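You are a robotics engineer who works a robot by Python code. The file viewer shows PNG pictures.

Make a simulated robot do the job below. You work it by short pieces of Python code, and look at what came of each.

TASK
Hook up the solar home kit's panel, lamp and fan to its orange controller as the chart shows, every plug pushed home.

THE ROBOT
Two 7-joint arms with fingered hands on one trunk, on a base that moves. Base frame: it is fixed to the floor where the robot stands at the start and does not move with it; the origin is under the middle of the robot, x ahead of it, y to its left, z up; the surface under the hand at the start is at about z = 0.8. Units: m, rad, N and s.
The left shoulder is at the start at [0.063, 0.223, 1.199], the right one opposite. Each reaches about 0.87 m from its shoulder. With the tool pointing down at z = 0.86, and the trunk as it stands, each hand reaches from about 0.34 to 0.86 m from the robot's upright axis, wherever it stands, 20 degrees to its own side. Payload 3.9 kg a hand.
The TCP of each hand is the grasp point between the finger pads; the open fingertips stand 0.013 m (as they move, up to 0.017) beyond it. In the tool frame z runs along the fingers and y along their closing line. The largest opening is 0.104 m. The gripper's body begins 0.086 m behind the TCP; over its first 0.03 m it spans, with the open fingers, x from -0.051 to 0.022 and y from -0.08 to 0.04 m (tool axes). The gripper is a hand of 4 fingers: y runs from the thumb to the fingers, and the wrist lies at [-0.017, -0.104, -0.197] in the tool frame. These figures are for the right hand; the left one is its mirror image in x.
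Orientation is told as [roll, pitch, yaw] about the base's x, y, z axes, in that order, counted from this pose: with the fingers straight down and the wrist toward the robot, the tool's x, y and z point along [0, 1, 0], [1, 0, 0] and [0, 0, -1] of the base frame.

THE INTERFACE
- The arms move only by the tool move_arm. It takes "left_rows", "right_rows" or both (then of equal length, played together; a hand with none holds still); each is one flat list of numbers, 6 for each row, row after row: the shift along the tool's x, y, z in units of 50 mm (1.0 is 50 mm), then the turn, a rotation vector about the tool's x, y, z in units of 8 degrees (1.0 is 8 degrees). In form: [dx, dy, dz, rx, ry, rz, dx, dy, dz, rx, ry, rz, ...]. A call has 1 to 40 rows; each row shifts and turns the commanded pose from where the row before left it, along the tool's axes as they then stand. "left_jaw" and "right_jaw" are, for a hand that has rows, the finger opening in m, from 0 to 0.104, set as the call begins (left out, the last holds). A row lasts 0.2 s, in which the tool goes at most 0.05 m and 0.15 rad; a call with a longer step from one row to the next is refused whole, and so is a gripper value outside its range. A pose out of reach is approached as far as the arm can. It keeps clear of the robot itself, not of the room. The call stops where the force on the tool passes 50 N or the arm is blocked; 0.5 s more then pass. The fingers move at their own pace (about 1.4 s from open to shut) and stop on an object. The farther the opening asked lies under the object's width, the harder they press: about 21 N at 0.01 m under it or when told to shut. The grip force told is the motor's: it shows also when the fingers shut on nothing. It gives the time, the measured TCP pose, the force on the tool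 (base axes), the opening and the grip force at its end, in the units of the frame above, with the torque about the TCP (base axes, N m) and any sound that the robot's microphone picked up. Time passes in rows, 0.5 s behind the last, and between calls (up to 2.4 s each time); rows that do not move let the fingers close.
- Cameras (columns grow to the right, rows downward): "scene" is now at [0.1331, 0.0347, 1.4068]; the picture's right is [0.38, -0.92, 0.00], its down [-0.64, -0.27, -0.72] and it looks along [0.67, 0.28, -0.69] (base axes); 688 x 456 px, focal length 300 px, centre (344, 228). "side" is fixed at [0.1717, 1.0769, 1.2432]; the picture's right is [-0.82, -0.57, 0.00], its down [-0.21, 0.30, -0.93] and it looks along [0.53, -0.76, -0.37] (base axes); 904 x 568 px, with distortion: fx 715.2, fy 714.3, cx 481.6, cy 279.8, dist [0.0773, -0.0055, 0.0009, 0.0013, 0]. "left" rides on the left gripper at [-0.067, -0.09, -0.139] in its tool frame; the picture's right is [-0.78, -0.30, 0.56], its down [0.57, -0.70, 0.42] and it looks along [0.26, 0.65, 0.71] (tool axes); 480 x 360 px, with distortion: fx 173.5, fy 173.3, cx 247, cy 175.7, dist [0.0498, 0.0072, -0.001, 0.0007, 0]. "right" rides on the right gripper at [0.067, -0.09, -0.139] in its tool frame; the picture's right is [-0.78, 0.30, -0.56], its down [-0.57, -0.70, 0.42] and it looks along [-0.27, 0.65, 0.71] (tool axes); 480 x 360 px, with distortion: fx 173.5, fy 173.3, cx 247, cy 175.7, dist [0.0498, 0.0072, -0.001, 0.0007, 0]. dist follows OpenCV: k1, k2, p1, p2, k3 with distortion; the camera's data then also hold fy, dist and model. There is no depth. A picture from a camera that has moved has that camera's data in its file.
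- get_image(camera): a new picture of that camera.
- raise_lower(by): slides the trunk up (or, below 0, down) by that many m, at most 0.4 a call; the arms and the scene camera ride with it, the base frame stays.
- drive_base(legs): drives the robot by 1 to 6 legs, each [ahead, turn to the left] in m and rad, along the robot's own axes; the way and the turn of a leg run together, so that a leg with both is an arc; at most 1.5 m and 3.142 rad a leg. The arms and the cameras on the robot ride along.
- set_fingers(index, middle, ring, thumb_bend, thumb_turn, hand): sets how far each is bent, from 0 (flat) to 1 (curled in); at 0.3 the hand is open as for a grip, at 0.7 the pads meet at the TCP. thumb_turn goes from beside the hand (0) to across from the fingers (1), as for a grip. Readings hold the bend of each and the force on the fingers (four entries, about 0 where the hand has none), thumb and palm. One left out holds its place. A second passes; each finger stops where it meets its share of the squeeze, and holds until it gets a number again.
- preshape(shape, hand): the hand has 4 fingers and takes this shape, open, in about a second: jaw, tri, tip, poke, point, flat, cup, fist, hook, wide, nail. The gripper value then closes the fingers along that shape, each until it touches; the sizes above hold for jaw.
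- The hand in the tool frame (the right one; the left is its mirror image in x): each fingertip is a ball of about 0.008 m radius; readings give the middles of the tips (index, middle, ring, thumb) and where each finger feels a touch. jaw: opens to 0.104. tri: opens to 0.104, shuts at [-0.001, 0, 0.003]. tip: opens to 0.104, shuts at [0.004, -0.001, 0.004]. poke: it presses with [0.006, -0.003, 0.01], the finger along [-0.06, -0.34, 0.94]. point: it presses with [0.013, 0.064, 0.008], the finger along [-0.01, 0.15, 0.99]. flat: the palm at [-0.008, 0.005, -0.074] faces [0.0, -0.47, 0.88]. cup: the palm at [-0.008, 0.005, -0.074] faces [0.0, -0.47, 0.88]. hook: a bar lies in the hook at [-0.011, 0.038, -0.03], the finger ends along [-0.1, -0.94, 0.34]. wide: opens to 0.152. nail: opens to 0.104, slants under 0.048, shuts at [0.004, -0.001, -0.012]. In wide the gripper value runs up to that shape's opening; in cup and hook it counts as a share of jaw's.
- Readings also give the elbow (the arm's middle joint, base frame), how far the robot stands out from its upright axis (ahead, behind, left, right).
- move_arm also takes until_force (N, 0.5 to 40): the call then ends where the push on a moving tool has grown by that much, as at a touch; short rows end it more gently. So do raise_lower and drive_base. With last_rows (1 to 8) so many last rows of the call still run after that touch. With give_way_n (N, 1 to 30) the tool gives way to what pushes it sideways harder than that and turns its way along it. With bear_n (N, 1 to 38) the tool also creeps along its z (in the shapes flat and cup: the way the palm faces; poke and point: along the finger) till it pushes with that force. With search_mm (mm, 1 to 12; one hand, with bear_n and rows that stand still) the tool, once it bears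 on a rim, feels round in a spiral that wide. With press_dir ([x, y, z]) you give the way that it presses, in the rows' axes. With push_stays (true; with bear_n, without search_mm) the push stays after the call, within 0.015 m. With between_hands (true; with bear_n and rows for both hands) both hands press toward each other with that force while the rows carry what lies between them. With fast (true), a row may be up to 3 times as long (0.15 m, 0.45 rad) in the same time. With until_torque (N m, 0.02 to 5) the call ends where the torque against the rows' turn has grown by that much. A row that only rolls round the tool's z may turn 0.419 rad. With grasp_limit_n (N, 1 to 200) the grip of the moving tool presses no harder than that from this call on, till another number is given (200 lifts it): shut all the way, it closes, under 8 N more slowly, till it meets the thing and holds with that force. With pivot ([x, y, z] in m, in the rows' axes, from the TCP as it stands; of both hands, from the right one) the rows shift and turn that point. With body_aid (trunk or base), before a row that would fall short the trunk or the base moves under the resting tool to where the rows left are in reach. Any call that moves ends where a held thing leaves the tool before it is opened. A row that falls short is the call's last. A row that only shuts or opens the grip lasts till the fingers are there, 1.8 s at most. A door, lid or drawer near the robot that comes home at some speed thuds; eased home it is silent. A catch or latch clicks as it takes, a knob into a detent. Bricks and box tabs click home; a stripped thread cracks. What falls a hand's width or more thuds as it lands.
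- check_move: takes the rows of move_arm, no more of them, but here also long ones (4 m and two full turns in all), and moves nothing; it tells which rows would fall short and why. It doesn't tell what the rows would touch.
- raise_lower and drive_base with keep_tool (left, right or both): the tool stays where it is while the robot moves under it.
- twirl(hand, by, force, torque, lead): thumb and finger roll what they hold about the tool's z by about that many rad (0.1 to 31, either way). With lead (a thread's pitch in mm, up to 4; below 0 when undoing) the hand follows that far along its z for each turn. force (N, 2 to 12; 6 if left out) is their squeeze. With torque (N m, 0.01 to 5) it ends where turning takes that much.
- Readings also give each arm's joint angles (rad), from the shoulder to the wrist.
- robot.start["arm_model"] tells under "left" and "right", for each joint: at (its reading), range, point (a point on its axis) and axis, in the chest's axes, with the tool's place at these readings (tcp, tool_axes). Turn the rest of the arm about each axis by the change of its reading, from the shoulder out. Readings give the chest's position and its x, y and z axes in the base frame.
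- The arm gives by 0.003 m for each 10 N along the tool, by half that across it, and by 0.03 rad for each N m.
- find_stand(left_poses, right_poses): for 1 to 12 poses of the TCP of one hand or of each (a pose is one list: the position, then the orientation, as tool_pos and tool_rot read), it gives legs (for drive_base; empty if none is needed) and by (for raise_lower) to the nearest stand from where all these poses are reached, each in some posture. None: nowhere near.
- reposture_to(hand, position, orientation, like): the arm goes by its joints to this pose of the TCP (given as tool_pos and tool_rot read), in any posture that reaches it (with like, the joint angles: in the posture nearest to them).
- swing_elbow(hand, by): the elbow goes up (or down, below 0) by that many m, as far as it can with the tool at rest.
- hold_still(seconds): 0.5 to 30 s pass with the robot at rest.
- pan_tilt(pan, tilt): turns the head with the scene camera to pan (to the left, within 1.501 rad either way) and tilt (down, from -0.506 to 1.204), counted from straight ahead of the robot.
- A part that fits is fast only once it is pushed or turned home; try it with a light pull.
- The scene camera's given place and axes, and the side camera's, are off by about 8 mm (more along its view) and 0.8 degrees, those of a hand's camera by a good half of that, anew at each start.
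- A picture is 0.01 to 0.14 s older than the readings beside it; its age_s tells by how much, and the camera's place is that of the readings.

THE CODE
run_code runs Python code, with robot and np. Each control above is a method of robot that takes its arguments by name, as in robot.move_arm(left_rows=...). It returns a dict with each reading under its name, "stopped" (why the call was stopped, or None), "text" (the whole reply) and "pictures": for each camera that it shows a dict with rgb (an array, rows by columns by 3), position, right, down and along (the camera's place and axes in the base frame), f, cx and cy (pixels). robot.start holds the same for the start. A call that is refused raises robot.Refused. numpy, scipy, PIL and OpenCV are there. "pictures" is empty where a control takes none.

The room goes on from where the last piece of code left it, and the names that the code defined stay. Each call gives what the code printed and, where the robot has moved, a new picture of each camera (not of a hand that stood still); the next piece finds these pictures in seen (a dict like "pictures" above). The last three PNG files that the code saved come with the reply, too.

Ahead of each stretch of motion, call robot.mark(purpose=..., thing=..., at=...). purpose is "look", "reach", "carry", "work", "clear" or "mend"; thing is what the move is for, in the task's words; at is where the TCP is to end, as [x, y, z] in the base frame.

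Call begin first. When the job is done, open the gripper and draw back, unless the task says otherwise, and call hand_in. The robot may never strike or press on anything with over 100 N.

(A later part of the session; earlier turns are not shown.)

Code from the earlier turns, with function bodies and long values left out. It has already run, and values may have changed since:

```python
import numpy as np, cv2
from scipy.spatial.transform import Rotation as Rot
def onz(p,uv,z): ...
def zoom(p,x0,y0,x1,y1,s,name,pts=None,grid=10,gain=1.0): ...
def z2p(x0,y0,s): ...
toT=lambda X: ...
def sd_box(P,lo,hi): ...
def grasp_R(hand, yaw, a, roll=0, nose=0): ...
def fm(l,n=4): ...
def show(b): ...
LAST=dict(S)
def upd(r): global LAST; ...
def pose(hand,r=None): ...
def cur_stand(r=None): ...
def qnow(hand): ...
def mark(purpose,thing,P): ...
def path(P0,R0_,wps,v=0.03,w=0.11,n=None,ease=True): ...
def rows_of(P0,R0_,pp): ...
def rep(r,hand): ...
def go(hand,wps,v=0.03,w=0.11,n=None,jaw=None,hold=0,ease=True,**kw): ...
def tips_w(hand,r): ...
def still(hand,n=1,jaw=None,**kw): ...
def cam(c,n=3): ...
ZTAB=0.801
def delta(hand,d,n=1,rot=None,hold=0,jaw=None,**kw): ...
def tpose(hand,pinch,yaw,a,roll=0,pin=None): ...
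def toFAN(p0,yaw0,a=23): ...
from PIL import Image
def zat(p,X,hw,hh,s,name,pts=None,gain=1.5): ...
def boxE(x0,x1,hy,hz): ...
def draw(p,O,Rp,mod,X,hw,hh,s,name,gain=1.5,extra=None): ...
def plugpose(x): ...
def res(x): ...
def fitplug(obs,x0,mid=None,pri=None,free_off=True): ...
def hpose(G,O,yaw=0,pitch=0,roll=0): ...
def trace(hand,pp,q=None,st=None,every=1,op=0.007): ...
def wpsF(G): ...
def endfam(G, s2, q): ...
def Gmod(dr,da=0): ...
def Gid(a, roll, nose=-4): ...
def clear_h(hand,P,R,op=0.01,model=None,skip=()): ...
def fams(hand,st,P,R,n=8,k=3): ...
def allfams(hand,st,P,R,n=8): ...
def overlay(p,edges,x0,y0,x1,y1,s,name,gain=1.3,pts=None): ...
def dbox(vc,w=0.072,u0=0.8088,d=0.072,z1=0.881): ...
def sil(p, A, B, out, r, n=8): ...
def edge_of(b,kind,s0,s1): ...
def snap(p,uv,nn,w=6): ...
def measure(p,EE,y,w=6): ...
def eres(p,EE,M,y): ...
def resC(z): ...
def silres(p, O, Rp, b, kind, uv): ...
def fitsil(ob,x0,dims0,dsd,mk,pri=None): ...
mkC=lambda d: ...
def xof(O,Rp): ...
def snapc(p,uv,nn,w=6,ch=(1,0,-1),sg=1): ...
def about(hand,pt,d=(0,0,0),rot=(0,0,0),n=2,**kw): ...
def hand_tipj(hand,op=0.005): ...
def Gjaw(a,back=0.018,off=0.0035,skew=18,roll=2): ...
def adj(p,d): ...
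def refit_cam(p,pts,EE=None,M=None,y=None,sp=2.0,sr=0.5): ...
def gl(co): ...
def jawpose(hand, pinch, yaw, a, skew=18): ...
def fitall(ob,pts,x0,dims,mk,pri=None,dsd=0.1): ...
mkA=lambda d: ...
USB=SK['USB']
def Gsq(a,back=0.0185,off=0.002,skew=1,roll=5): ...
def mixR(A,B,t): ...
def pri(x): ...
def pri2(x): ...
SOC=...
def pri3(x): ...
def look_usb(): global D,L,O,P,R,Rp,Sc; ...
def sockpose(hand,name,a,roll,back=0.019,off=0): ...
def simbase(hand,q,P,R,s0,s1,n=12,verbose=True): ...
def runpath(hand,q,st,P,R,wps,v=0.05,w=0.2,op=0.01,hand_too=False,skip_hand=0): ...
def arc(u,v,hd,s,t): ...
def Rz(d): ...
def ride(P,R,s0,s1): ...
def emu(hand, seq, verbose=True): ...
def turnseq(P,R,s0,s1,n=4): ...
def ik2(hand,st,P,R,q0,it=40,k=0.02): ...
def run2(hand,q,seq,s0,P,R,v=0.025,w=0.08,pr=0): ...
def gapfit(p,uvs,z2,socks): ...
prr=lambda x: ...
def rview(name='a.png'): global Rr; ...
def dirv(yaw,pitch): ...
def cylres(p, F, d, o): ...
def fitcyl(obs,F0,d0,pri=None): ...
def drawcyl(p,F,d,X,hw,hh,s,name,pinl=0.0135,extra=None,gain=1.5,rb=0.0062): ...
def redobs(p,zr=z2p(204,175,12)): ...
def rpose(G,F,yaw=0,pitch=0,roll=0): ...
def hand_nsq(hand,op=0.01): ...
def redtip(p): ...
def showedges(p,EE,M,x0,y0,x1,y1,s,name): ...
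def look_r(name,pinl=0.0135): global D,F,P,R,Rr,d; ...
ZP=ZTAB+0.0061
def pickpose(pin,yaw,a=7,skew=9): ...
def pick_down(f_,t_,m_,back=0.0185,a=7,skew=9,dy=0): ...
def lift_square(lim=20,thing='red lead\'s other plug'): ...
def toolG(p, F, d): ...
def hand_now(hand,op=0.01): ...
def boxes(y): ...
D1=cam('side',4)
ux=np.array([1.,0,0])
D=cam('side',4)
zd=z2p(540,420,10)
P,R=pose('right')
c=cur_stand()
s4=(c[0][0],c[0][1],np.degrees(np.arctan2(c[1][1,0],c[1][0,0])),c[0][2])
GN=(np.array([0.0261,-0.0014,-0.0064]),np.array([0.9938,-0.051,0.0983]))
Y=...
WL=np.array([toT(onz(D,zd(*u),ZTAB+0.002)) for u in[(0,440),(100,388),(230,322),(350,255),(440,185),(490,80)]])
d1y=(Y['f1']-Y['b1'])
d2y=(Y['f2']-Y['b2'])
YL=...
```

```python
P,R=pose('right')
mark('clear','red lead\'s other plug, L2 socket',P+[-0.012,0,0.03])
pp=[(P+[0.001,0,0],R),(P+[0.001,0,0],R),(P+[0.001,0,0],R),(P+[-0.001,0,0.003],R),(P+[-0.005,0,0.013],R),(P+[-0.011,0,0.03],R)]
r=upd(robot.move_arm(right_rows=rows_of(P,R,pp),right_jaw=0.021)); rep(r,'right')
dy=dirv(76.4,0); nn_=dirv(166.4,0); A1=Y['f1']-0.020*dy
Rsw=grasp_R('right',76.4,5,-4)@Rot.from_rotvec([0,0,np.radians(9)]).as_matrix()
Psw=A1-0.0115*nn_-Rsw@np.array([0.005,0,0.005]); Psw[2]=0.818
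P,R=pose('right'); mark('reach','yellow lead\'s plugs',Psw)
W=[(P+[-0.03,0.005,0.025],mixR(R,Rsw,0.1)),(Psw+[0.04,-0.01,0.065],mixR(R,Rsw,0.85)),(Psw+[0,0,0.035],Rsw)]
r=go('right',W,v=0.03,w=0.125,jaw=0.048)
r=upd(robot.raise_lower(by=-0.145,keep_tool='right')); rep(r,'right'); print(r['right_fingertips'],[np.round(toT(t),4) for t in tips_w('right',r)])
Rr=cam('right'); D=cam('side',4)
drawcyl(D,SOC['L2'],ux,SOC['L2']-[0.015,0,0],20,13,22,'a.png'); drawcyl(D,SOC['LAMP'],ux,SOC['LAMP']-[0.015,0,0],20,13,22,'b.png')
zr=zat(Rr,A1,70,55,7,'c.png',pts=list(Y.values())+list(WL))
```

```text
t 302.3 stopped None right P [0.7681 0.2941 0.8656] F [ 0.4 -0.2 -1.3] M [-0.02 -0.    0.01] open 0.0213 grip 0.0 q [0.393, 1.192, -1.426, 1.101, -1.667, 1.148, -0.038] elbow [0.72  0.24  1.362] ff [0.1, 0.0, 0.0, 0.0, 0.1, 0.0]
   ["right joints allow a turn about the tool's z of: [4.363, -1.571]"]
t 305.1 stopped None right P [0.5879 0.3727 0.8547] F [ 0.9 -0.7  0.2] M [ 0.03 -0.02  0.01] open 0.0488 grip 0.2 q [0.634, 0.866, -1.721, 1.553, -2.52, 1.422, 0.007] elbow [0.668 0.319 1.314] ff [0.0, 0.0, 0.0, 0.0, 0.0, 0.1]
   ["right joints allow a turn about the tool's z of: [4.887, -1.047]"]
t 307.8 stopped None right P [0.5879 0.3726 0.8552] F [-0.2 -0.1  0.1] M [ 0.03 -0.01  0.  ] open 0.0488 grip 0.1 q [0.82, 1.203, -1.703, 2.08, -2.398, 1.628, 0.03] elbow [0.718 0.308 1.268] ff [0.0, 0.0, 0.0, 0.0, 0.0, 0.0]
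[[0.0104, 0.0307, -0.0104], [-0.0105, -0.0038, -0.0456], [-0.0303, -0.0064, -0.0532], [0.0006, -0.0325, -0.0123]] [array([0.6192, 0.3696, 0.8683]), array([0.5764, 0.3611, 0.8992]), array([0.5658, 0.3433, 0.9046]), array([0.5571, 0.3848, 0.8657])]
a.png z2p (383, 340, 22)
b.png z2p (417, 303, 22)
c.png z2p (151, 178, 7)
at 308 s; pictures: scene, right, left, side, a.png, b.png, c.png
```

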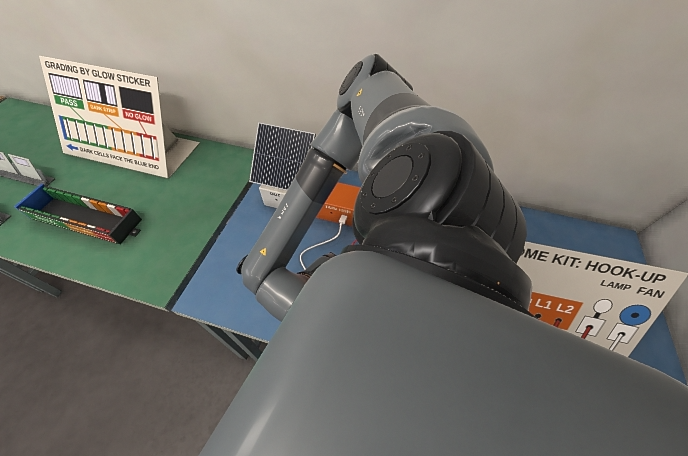

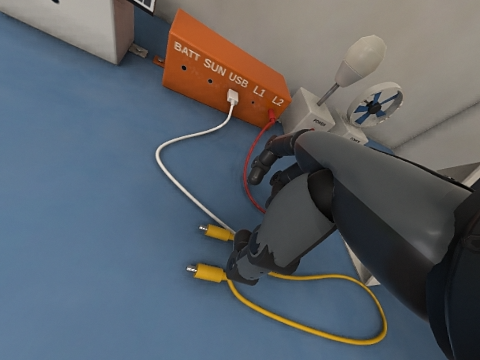

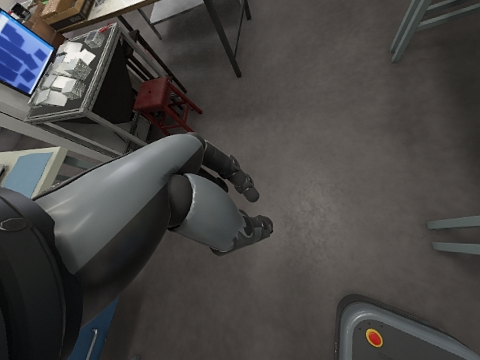

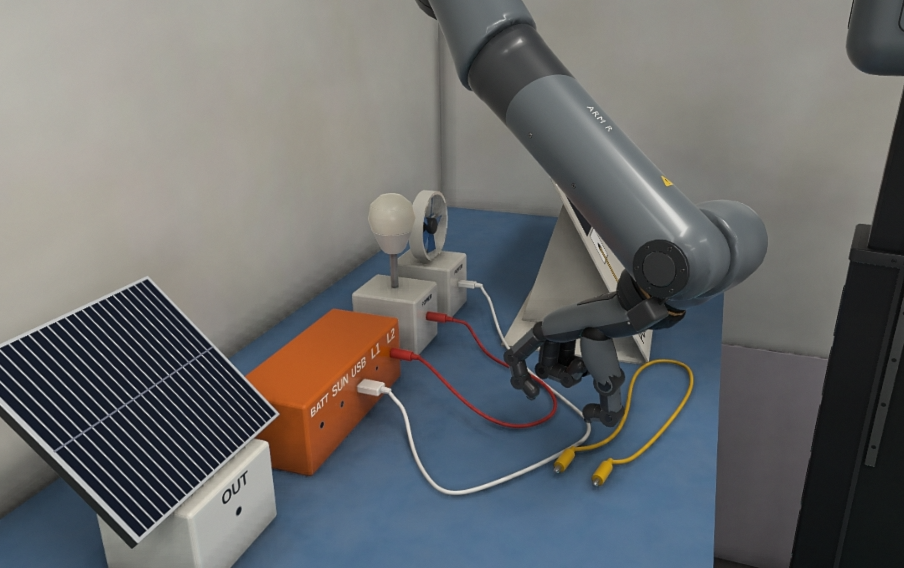

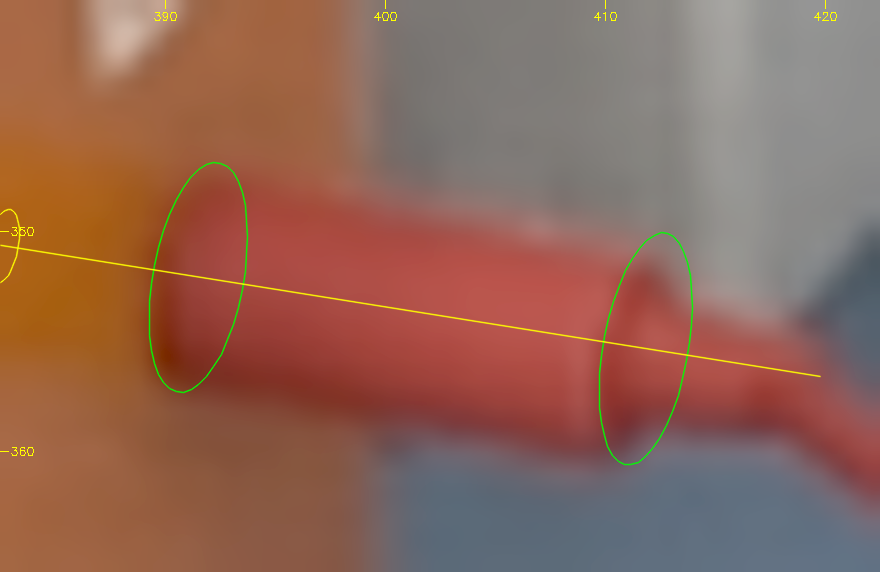

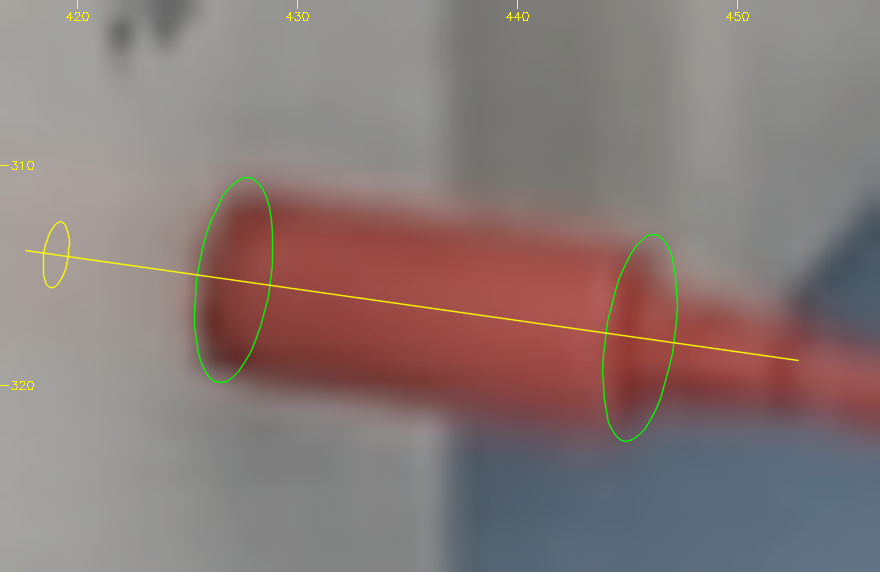

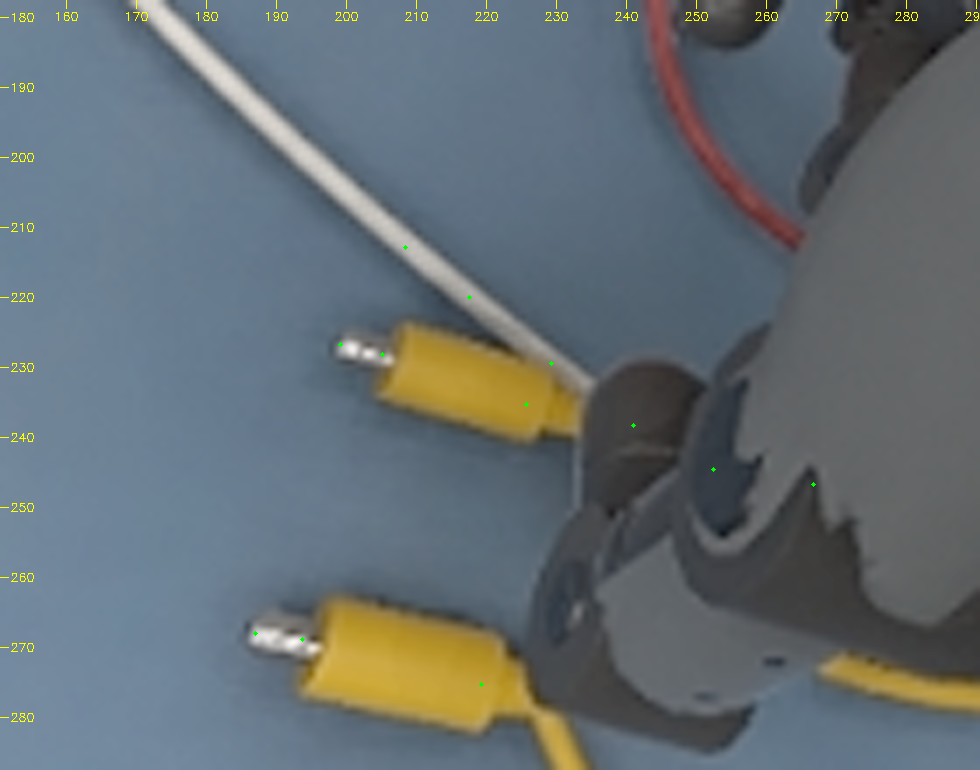

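```python
mark('reach','yellow lead\'s plugs',Psw)
r=upd(robot.preshape(shape='tip',hand='right'))
r=delta('right',[0,0,-0.014],n=5,jaw=0.042); print(r['right_fingertips']); tw=np.array([toT(t) for t in tips_w('right',r)]); print(tw)
for i in(0,3): print('n %.1f along %.1f height %.1f'%((tw[i]-A1)@nn_*1000,(tw[i]-A1)@dy*1000,(tw[i][2]-ZTAB)*1000))
D=cam('side',2); zd=zat(D,A1+[-0.01,0,0.02],60,45,8,'a.png',pts=tw[[0,3]])
```

```text
t 310.3 stopped None right P [0.5884 0.3724 0.8405] F [-0.3 -0.4 -0.1] M [-0.02 -0.02  0.  ] open 0.0472 grip 12.6 q [0.801, 1.169, -1.709, 2.033, -2.414, 1.609, 0.03] elbow [0.716 0.313 1.262] ff [0.0, 0.0, 0.1, 0.0, 0.0, 0.1]
   ["right joints allow a turn about the tool's z of: [5.236, -1.047]"]
[[0.0086, 0.0287, 0.0037], [-0.0105, -0.0038, -0.0456], [-0.0298, -0.0066, -0.0524], [0.0001, -0.0342, 0.0022]]
[[0.6184 0.3695 0.8393]
 [0.5769 0.361  0.8845]
 [0.5664 0.3438 0.8892]
 [0.5571 0.3859 0.8364]]
n -39.4 along 0.7 height 38.3
n 24.1 along 2.1 height 35.4
a.png z2p (518, 396, 8)
at 310 s; pictures: scene, right, side, a.png
```

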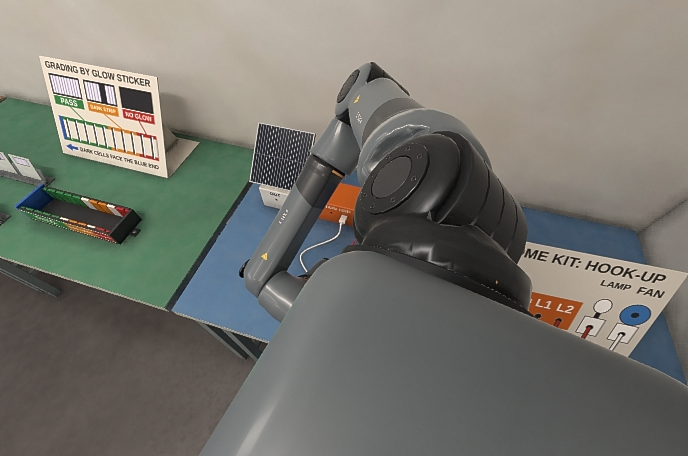

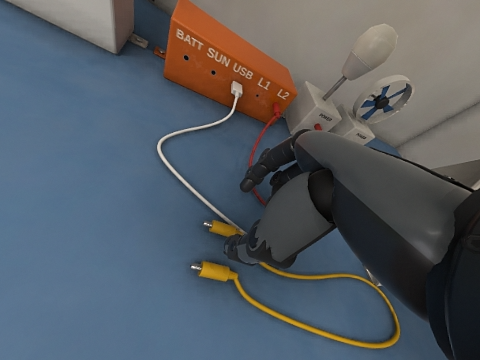

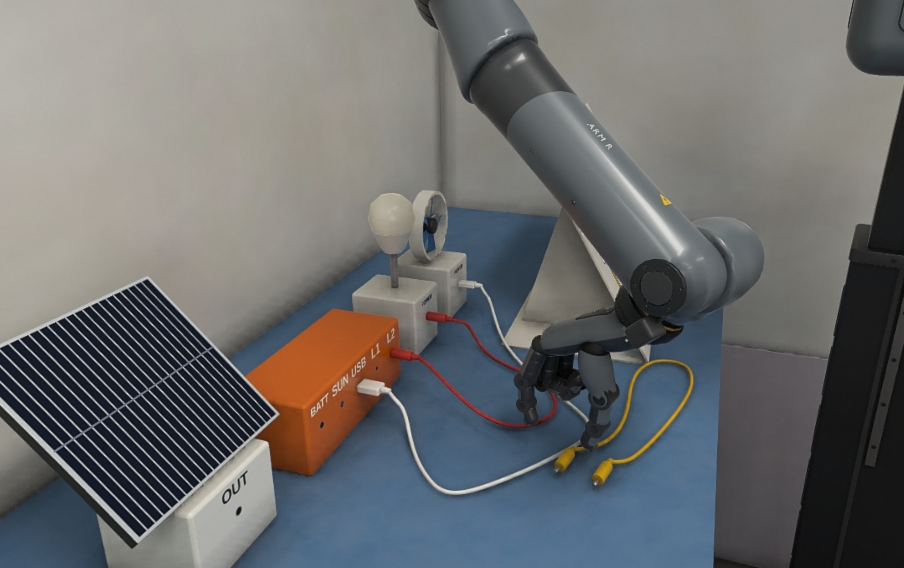

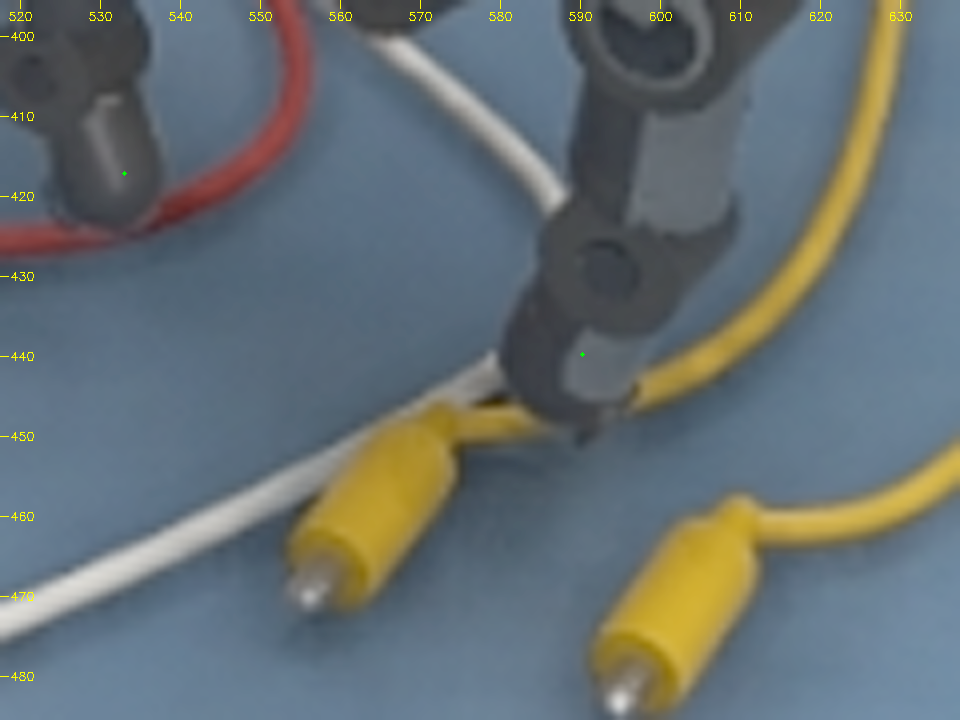

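```python
P,R=pose('right'); P0=P-0.002*nn_-0.0014*dy+[0,0,-0.0243]
mark('work','yellow lead\'s plugs, spread apart',P0+0.06*nn_)
pp=path(P,R,[(P0+[0,0,0.006],R),(P0,R)],n=4,ease=False)+[(P0+s*nn_,R) for s in(0.003,0.009,0.016,0.023,0.030,0.037,0.044,0.051,0.057,0.060)]
r=upd(robot.move_arm(right_rows=rows_of(P,R,pp))); rep(r,'right')
D=cam('side',2); zd=zat(D,A1+[-0.05,0.01,0.01],70,50,7,'a.png')
```

```text
t 313.6 stopped None right P [0.5314 0.3835 0.8163] F [0.4 0.2 1.2] M [-0.02 -0.02 -0.01] open 0.0423 grip 0.0 q [0.766, 0.946, -1.677, 1.915, -2.403, 1.693, 0.099] elbow [0.682 0.342 1.211] ff [0.2, 0.0, 0.0, 0.1, 0.2, 0.0]
   ["right joints allow a turn about the tool's z of: [6.283, -1.222]"]
a.png z2p (546, 413, 7)
at 314 s; pictures: scene, right, side, a.png
```

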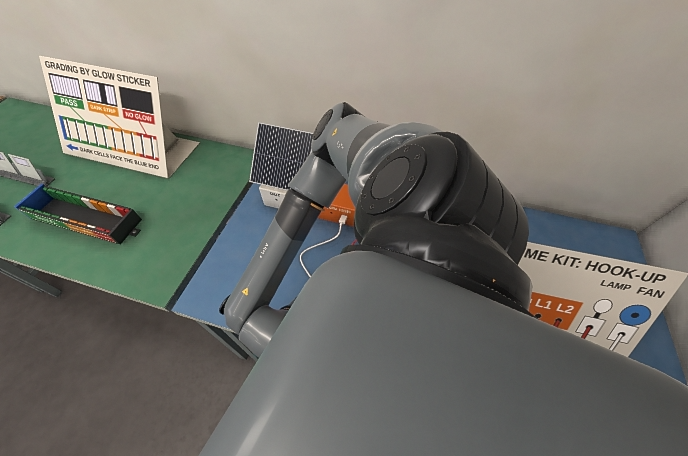

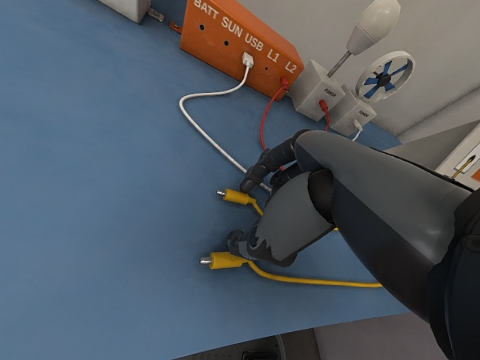

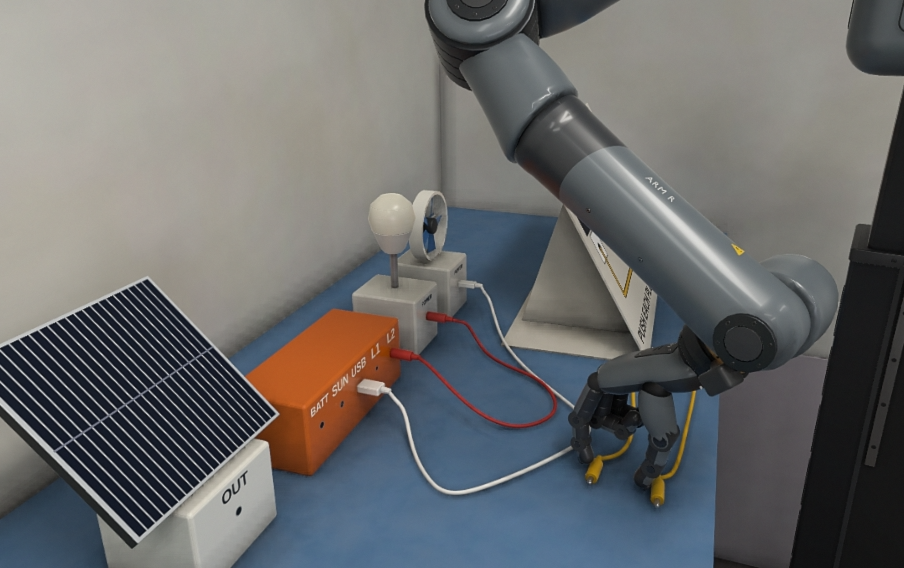

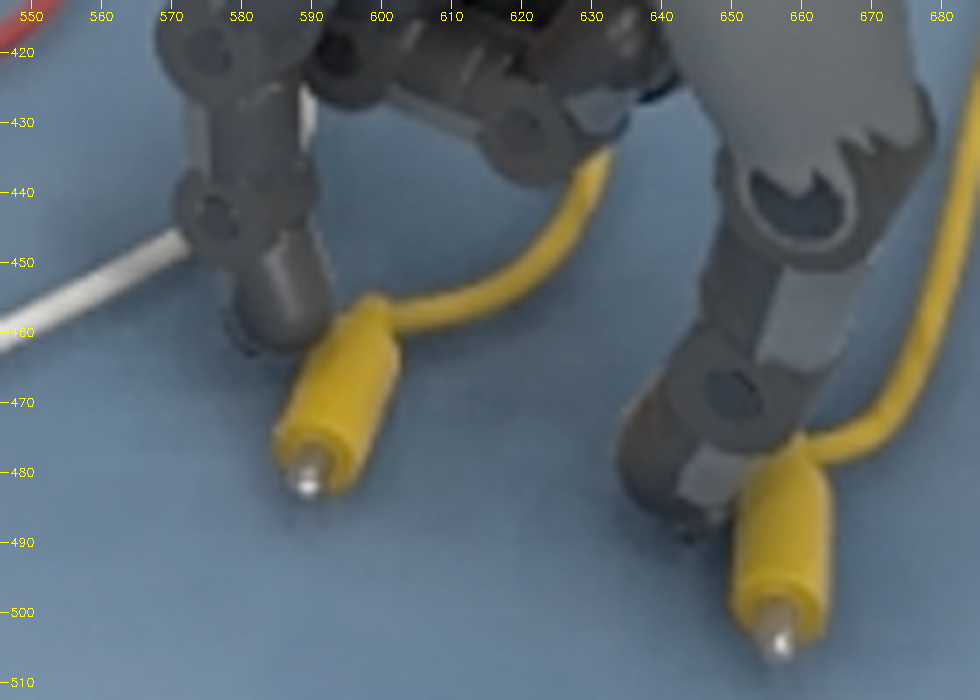

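```python
import inspect
D=cam('side',4); Rr=cam('right'); 
Image.fromarray(D['rgb']).save('a.png')
zd=zat(D,(0.53,0.385,0.81),70,55,7,'b.png')
Image.fromarray(cv2.resize(Rr['rgb'],None,fx=2,fy=2,interpolation=cv2.INTER_CUBIC)).save('c.png')
print(pose('right'))
```

```text
b.png z2p (546, 412, 7)
(array([0.5314, 0.3835, 0.8163]), array([[ 0.3808,  0.9203,  0.0895],
       [ 0.9192, -0.3873,  0.0717],
       [ 0.1007,  0.055 , -0.9934]]))
at 314 s; pictures: a.png, b.png, c.png
```

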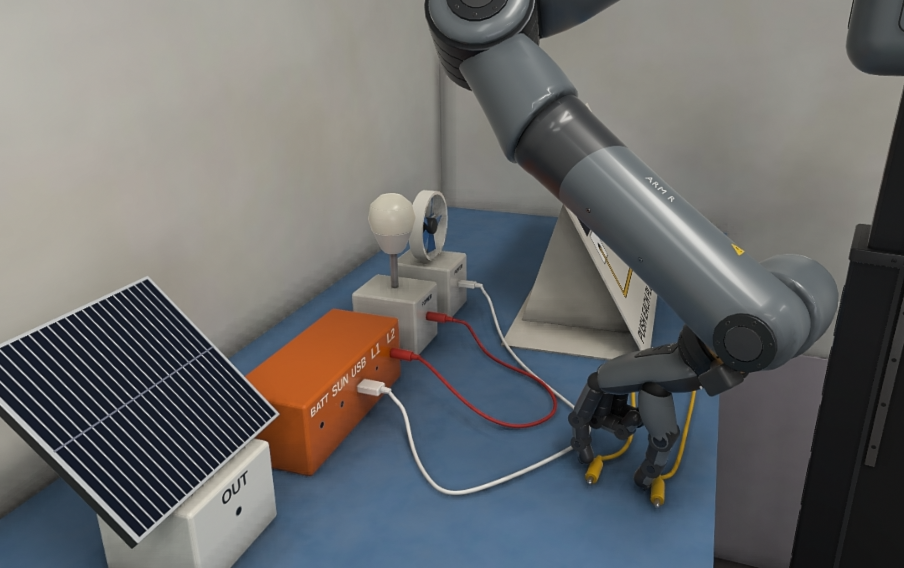

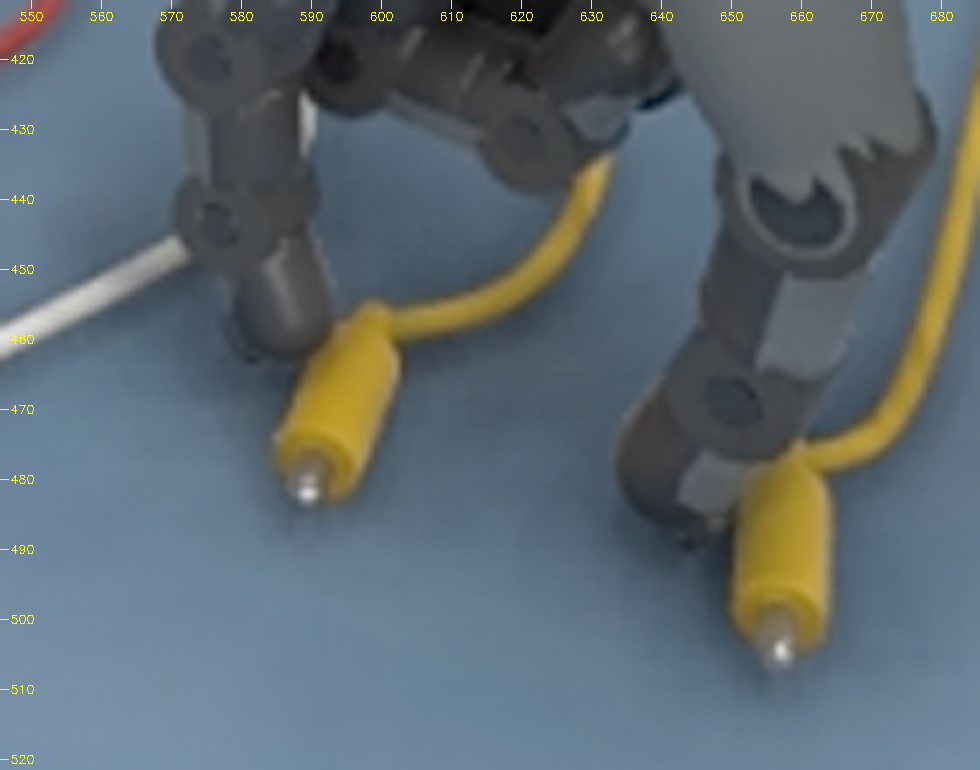

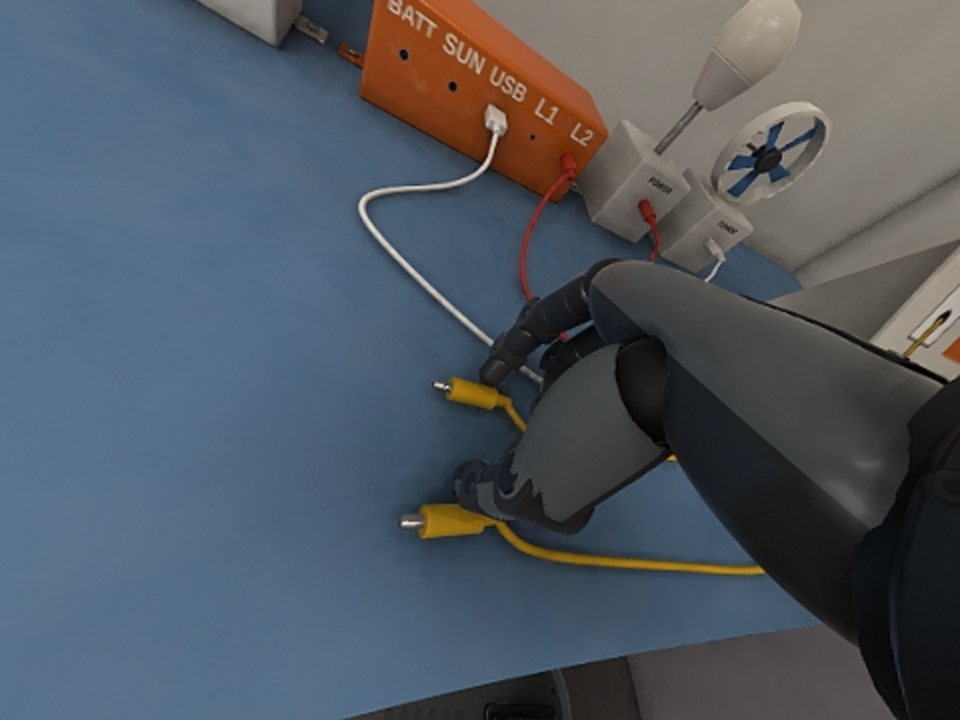

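```python
zoom(Rr,190,175,290,285,9,'a.png',gain=1.5); zr=z2p(190,175,9)
for n,uv in (('Y1 front',(313,468)),('Y1 tip',(307,490)),('Y1 rear',(360,352)),('Y2 front',(780,618)),('Y2 tip',(781,650)),('Y2 rear',(787,497))):
    print(n,toT(onz(D,zd(*uv),ZP)))
sc=cam('scene'); Image.fromarray(sc['rgb']).save('b.png')
print(LAST['right_fingertips'],[toT(t) for t in tips_w('right',LAST)])
```

```text
Y1 front [0.5521 0.4058 0.8071]
Y1 tip [0.5521 0.4107 0.8071]
Y1 rear [0.5504 0.3778 0.8071]
Y2 front [0.4893 0.4165 0.8071]
Y2 tip [0.4886 0.4229 0.8071]
Y2 rear [0.4906 0.3909 0.8071]
[[0.0085, 0.0278, 0.0046], [-0.0105, -0.0038, -0.0456], [-0.0302, -0.0065, -0.0541], [0.0004, -0.029, 0.0036]] [array([0.5606, 0.3809, 0.8141]), array([0.5198, 0.3721, 0.8603]), array([0.5091, 0.3544, 0.8666]), array([0.5052, 0.3954, 0.8112])]
at 314 s; pictures: a.png, b.png
```

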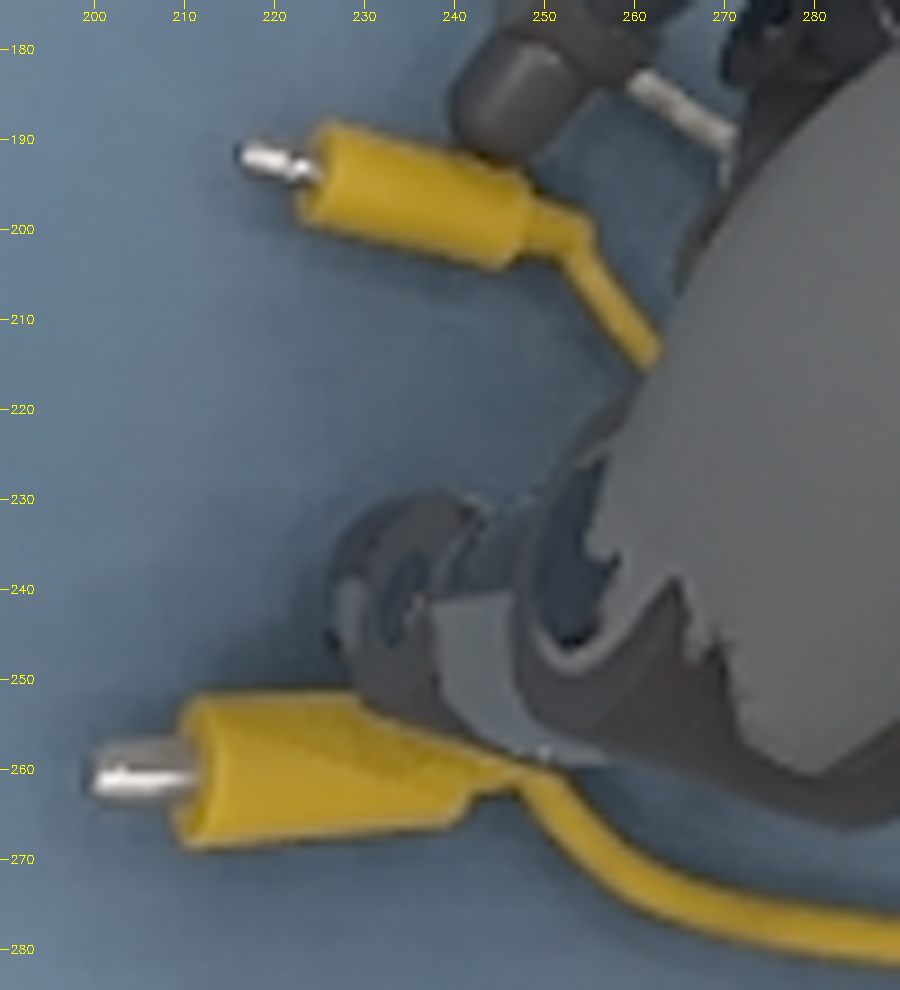

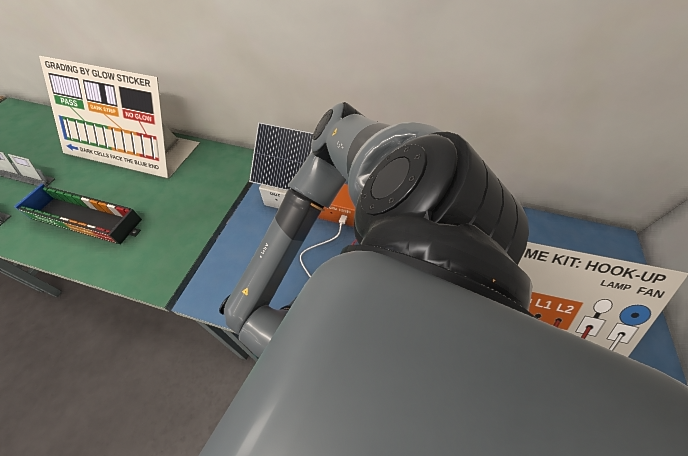

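```python
for n,uv in (('Y1 front',(314,170)),('Y1 tip',(238,153)),('Y1 rear',(515,222)),('Y1 boot',(585,240)),('Y2 front',(195,772)),('Y2 tip',(92,770)),('Y2 boot',(530,775))):
    print(n,toT(onz(Rr,zr(*uv),ZP)))
P,R=pose('right')
pinY=np.array([0.551,0.387,ZP]); Pk,Rk=pickpose(pinY,88); print(Pk,Rk)
print(Rot.from_matrix(Rk@R.T).as_rotvec()*57.3)
print(cur_stand())
```

```text
Y1 front [0.5517 0.4039 0.8071]
Y1 tip [0.552  0.4132 0.8071]
Y1 rear [0.5497 0.3773 0.8071]
Y1 boot [0.549  0.3672 0.8071]
Y2 front [0.4887 0.4155 0.8071]
Y2 tip [0.4889 0.4248 0.8071]
Y2 boot [0.4885 0.381  0.8071]
[0.5522 0.3836 0.7956] [[ 0.1906  0.9817  0.0043]
 [ 0.9743 -0.1896  0.1218]
 [ 0.1204 -0.0191 -0.9925]]
[ 2.3157  3.7402 11.9047]
(array([0.2219, 0.168 , 1.3352]), array([[ 0.1808, -0.9835,  0.    ],
       [ 0.9835,  0.1808,  0.0001],
       [-0.0001,  0.    ,  1.    ]]))
at 314 s; pictures: none, as the robot has not moved
```

```python
f_=np.array([0.5518,0.4042,ZP]); t_=np.array([0.552,0.4132,ZP]); m_=np.array([0.5497,0.3773,ZP])
pinY=f_-0.0185*dirv(86,0); Pk,Rk=pickpose(pinY,86)
P,R=pose('right'); Pa=np.r_[Pk[:2],0.838]
mark('reach','yellow lead, first plug',Pa)
pp=[(P+[0.003,-0.0007,0.001],R),(P+[0.008,-0.002,0.005],mixR(R,Rk,0.1)),(P+[0.014,-0.002,0.013],mixR(R,Rk,0.45)),(Pa+[-0.002,0,-0.002],mixR(R,Rk,0.85)),(Pa,Rk)]
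r=upd(robot.move_arm(right_rows=rows_of(P,R,pp))); rep(r,'right')
r=upd(robot.preshape(shape='nail',hand='right')); rep(r,'right')
P,R=pose('right')
pp=[(Pa+[0,0,-z],Rk) for z in (0,0.001,0.002,0.004,0.007,0.010,0.012)]
r=upd(robot.move_arm(right_rows=rows_of(P,R,pp),right_jaw=0.021)); rep(r,'right'); print(r['right_fingertips'])
Rr=cam('right'); D=cam('side',4)
zoom(Rr,200,190,290,260,11,'a.png',gain=1.5); zr=z2p(200,190,11)
zd=zat(D,(0.53,0.385,0.81),70,55,7,'b.png')
```

```text
t 315.1 stopped None right P [0.552  0.3834 0.8371] F [ 0.8  0.9 -0.9] M [-0.01  0.    0.01] open 0.0423 grip 0.1 q [0.824, 1.122, -1.747, 2.094, -2.513, 1.581, -0.007] elbow [0.71  0.326 1.253] ff [0.0, 0.0, 0.0, 0.1, 0.1, 0.0]
   ["right joints allow a turn about the tool's z of: [5.236, -0.873]"]
t 316.0 stopped None right P [0.5518 0.3834 0.837 ] F [-0.1 -0.1  0.4] M [ 0.04 -0.   -0.01] open 0.0958 grip 0.0 q [0.824, 1.121, -1.745, 2.093, -2.513, 1.583, -0.005] elbow [0.709 0.324 1.252] ff [0.1, 0.0, 0.0, 0.1, 0.0, 0.0]
t 318.2 stopped None right P [0.5513 0.3816 0.8275] F [ 0.  -0.6 -0.4] M [0.01 0.03 0.02] open 0.0224 grip 0.0 q [0.805, 1.093, -1.752, 2.063, -2.539, 1.576, 0.012] elbow [0.705 0.325 1.242] ff [0.0, 0.1, 0.0, 0.1, 0.0, 0.1]
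   ["right joints allow a turn about the tool's z of: [5.236, -0.873]"]
[[0.009, 0.0159, -0.0119], [-0.0105, -0.0038, -0.0456], [-0.0302, -0.0065, -0.0541], [0.002, -0.0211, -0.0131]]
b.png z2p (546, 412, 7)
at 318 s; pictures: scene, right, side, a.png, b.png
```

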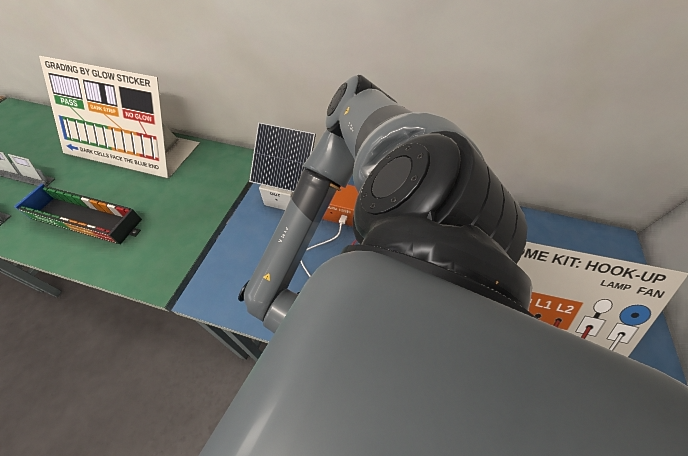

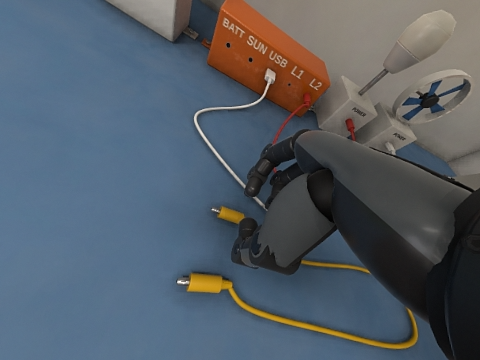

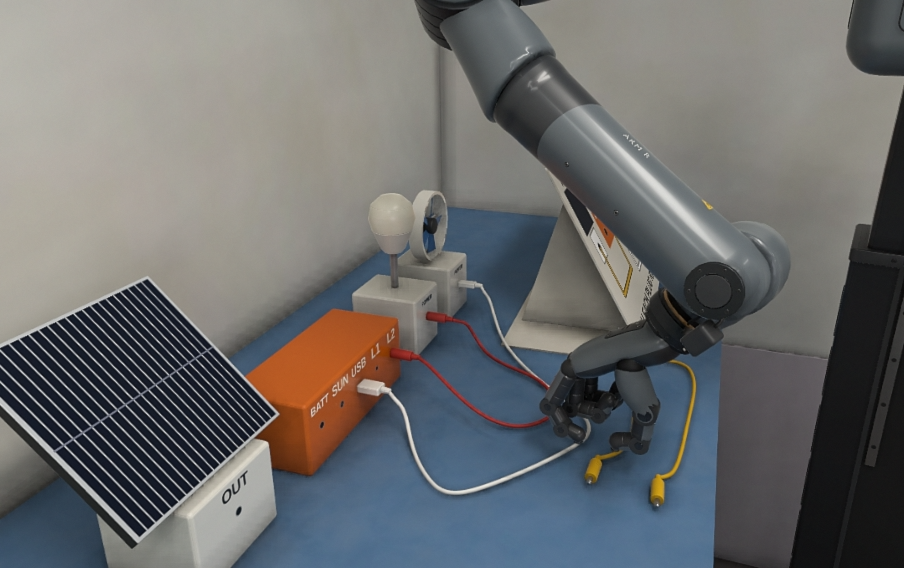

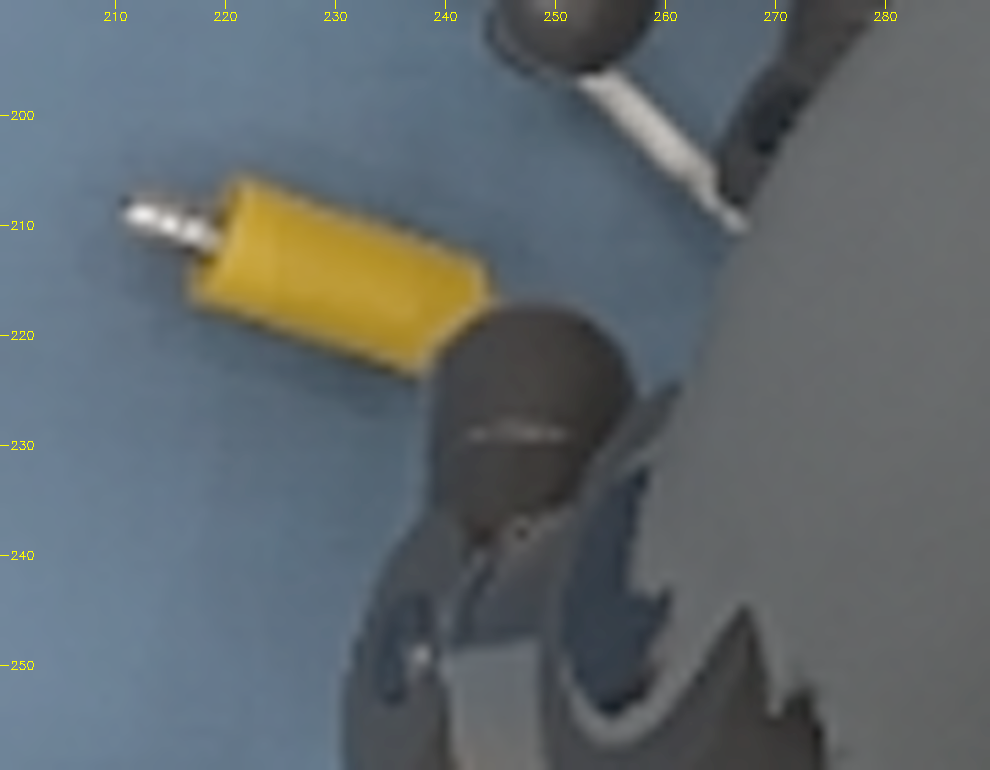

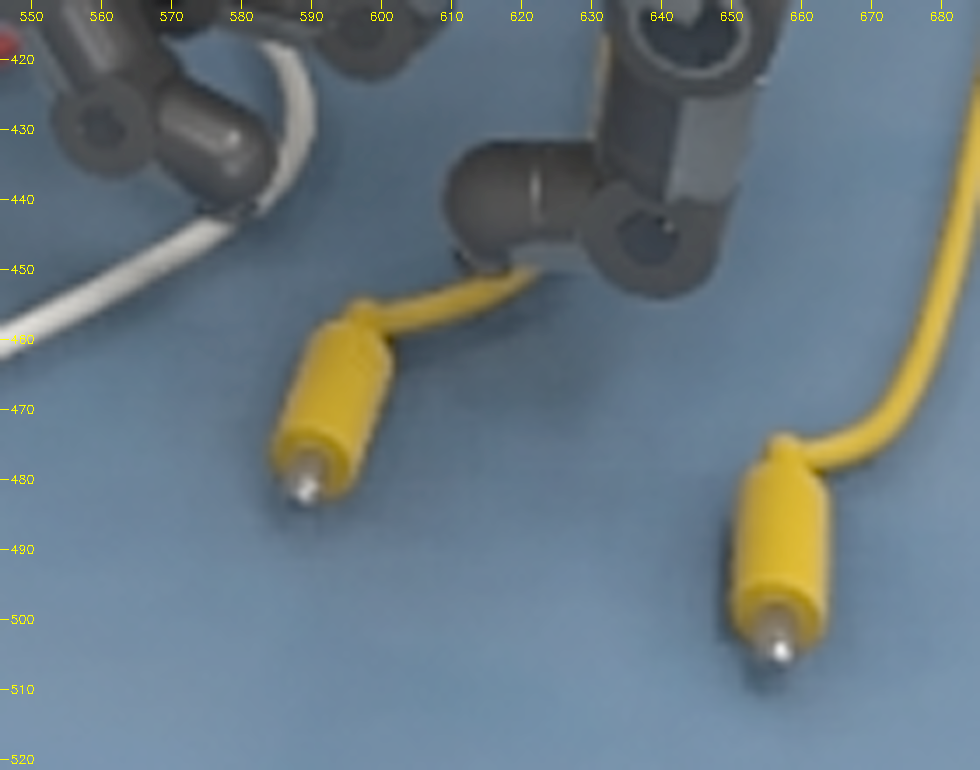

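```python
f_=toT(onz(Rr,zr(218,237),ZP)); t_=toT(onz(Rr,zr(122,208),ZP)); m_=toT(onz(Rr,zr(450,319),ZP))
print(f_,t_,m_, np.degrees(np.arctan2(*(f_-m_)[[1,0]])), np.degrees(np.arctan2(*(t_-m_)[[1,0]])))
e1=toT(onz(Rr,zr(350,213),ZP)); e2=toT(onz(Rr,zr(310,338),ZP)); print(e1,e2,np.linalg.norm(e1-e2))
for n,uv in (('Y1 front',(313,468)),('Y1 tip',(303,490)),('Y1 rear',(355,352))): print(n,toT(onz(D,zd(*uv),ZP)))
r=upd(robot.get_image(camera='right')) if False else None
print(pose('right'))
```

```text
[0.5527 0.4033 0.8071] [0.5528 0.4128 0.8071] [0.5514 0.3787 0.8071] 86.8858748723823 87.62067171792907
[0.559  0.3907 0.8071] [0.5457 0.3925 0.8071] 0.013421608285627893
Y1 front [0.5521 0.4058 0.8071]
Y1 tip [0.5526 0.4109 0.8071]
Y1 rear [0.551  0.378  0.8071]
(array([0.5513, 0.3816, 0.8275]), array([[ 0.2221,  0.975 ,  0.0095],
       [ 0.9669, -0.2215,  0.1267],
       [ 0.1256, -0.019 , -0.9919]]))
at 318 s; pictures: none, as the robot has not moved
```

```python
mark('reach','yellow lead, first plug',pickpose(f_-0.0185*dirv(87,0),87)[0])
r,pin=pick_down(f_,t_,m_)
Rr=cam('right'); D=cam('side',4)
zoom(Rr,204,175,284,245,12,'a.png',gain=1.5); zr=z2p(204,175,12)
zd=zat(D,(0.55,0.385,0.81),45,35,11,'b.png')
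```

```text
yaw 87.62067171792907 pinch [0.5517 0.3848 0.8071] [0.5528 0.3814 0.7956]
t 320.8 stopped stopped in row 9 (right hand): the force on the tool changed by as much as was asked; the commanded pose now lies on the row's line, as far along as the tool got right P [0.5535 0.3816 0.7947] F [-0.7 -0.9  1. ] M [0.02 0.03 0.03] open 0.0214 grip 0.1 q [0.768, 1.028, -1.77, 1.958, -2.578, 1.531, -0.003] elbow [0.693 0.327 1.224] ff [0.5, 0.0, 0.0, 0.0, 0.4, 0.1]
   ['right_touch: [[0.0036, 0.0133, -0.0045], -, -, [0.0004, -0.0187, -0.004]]', "right joints allow a turn about the tool's z of: [5.236, -0.873]"]
[array([0.5718, 0.3855, 0.8079]), array([0.5347, 0.3845, 0.807 ])]
b.png z2p (551, 428, 11)
at 321 s; pictures: scene, right, side, a.png, b.png
```

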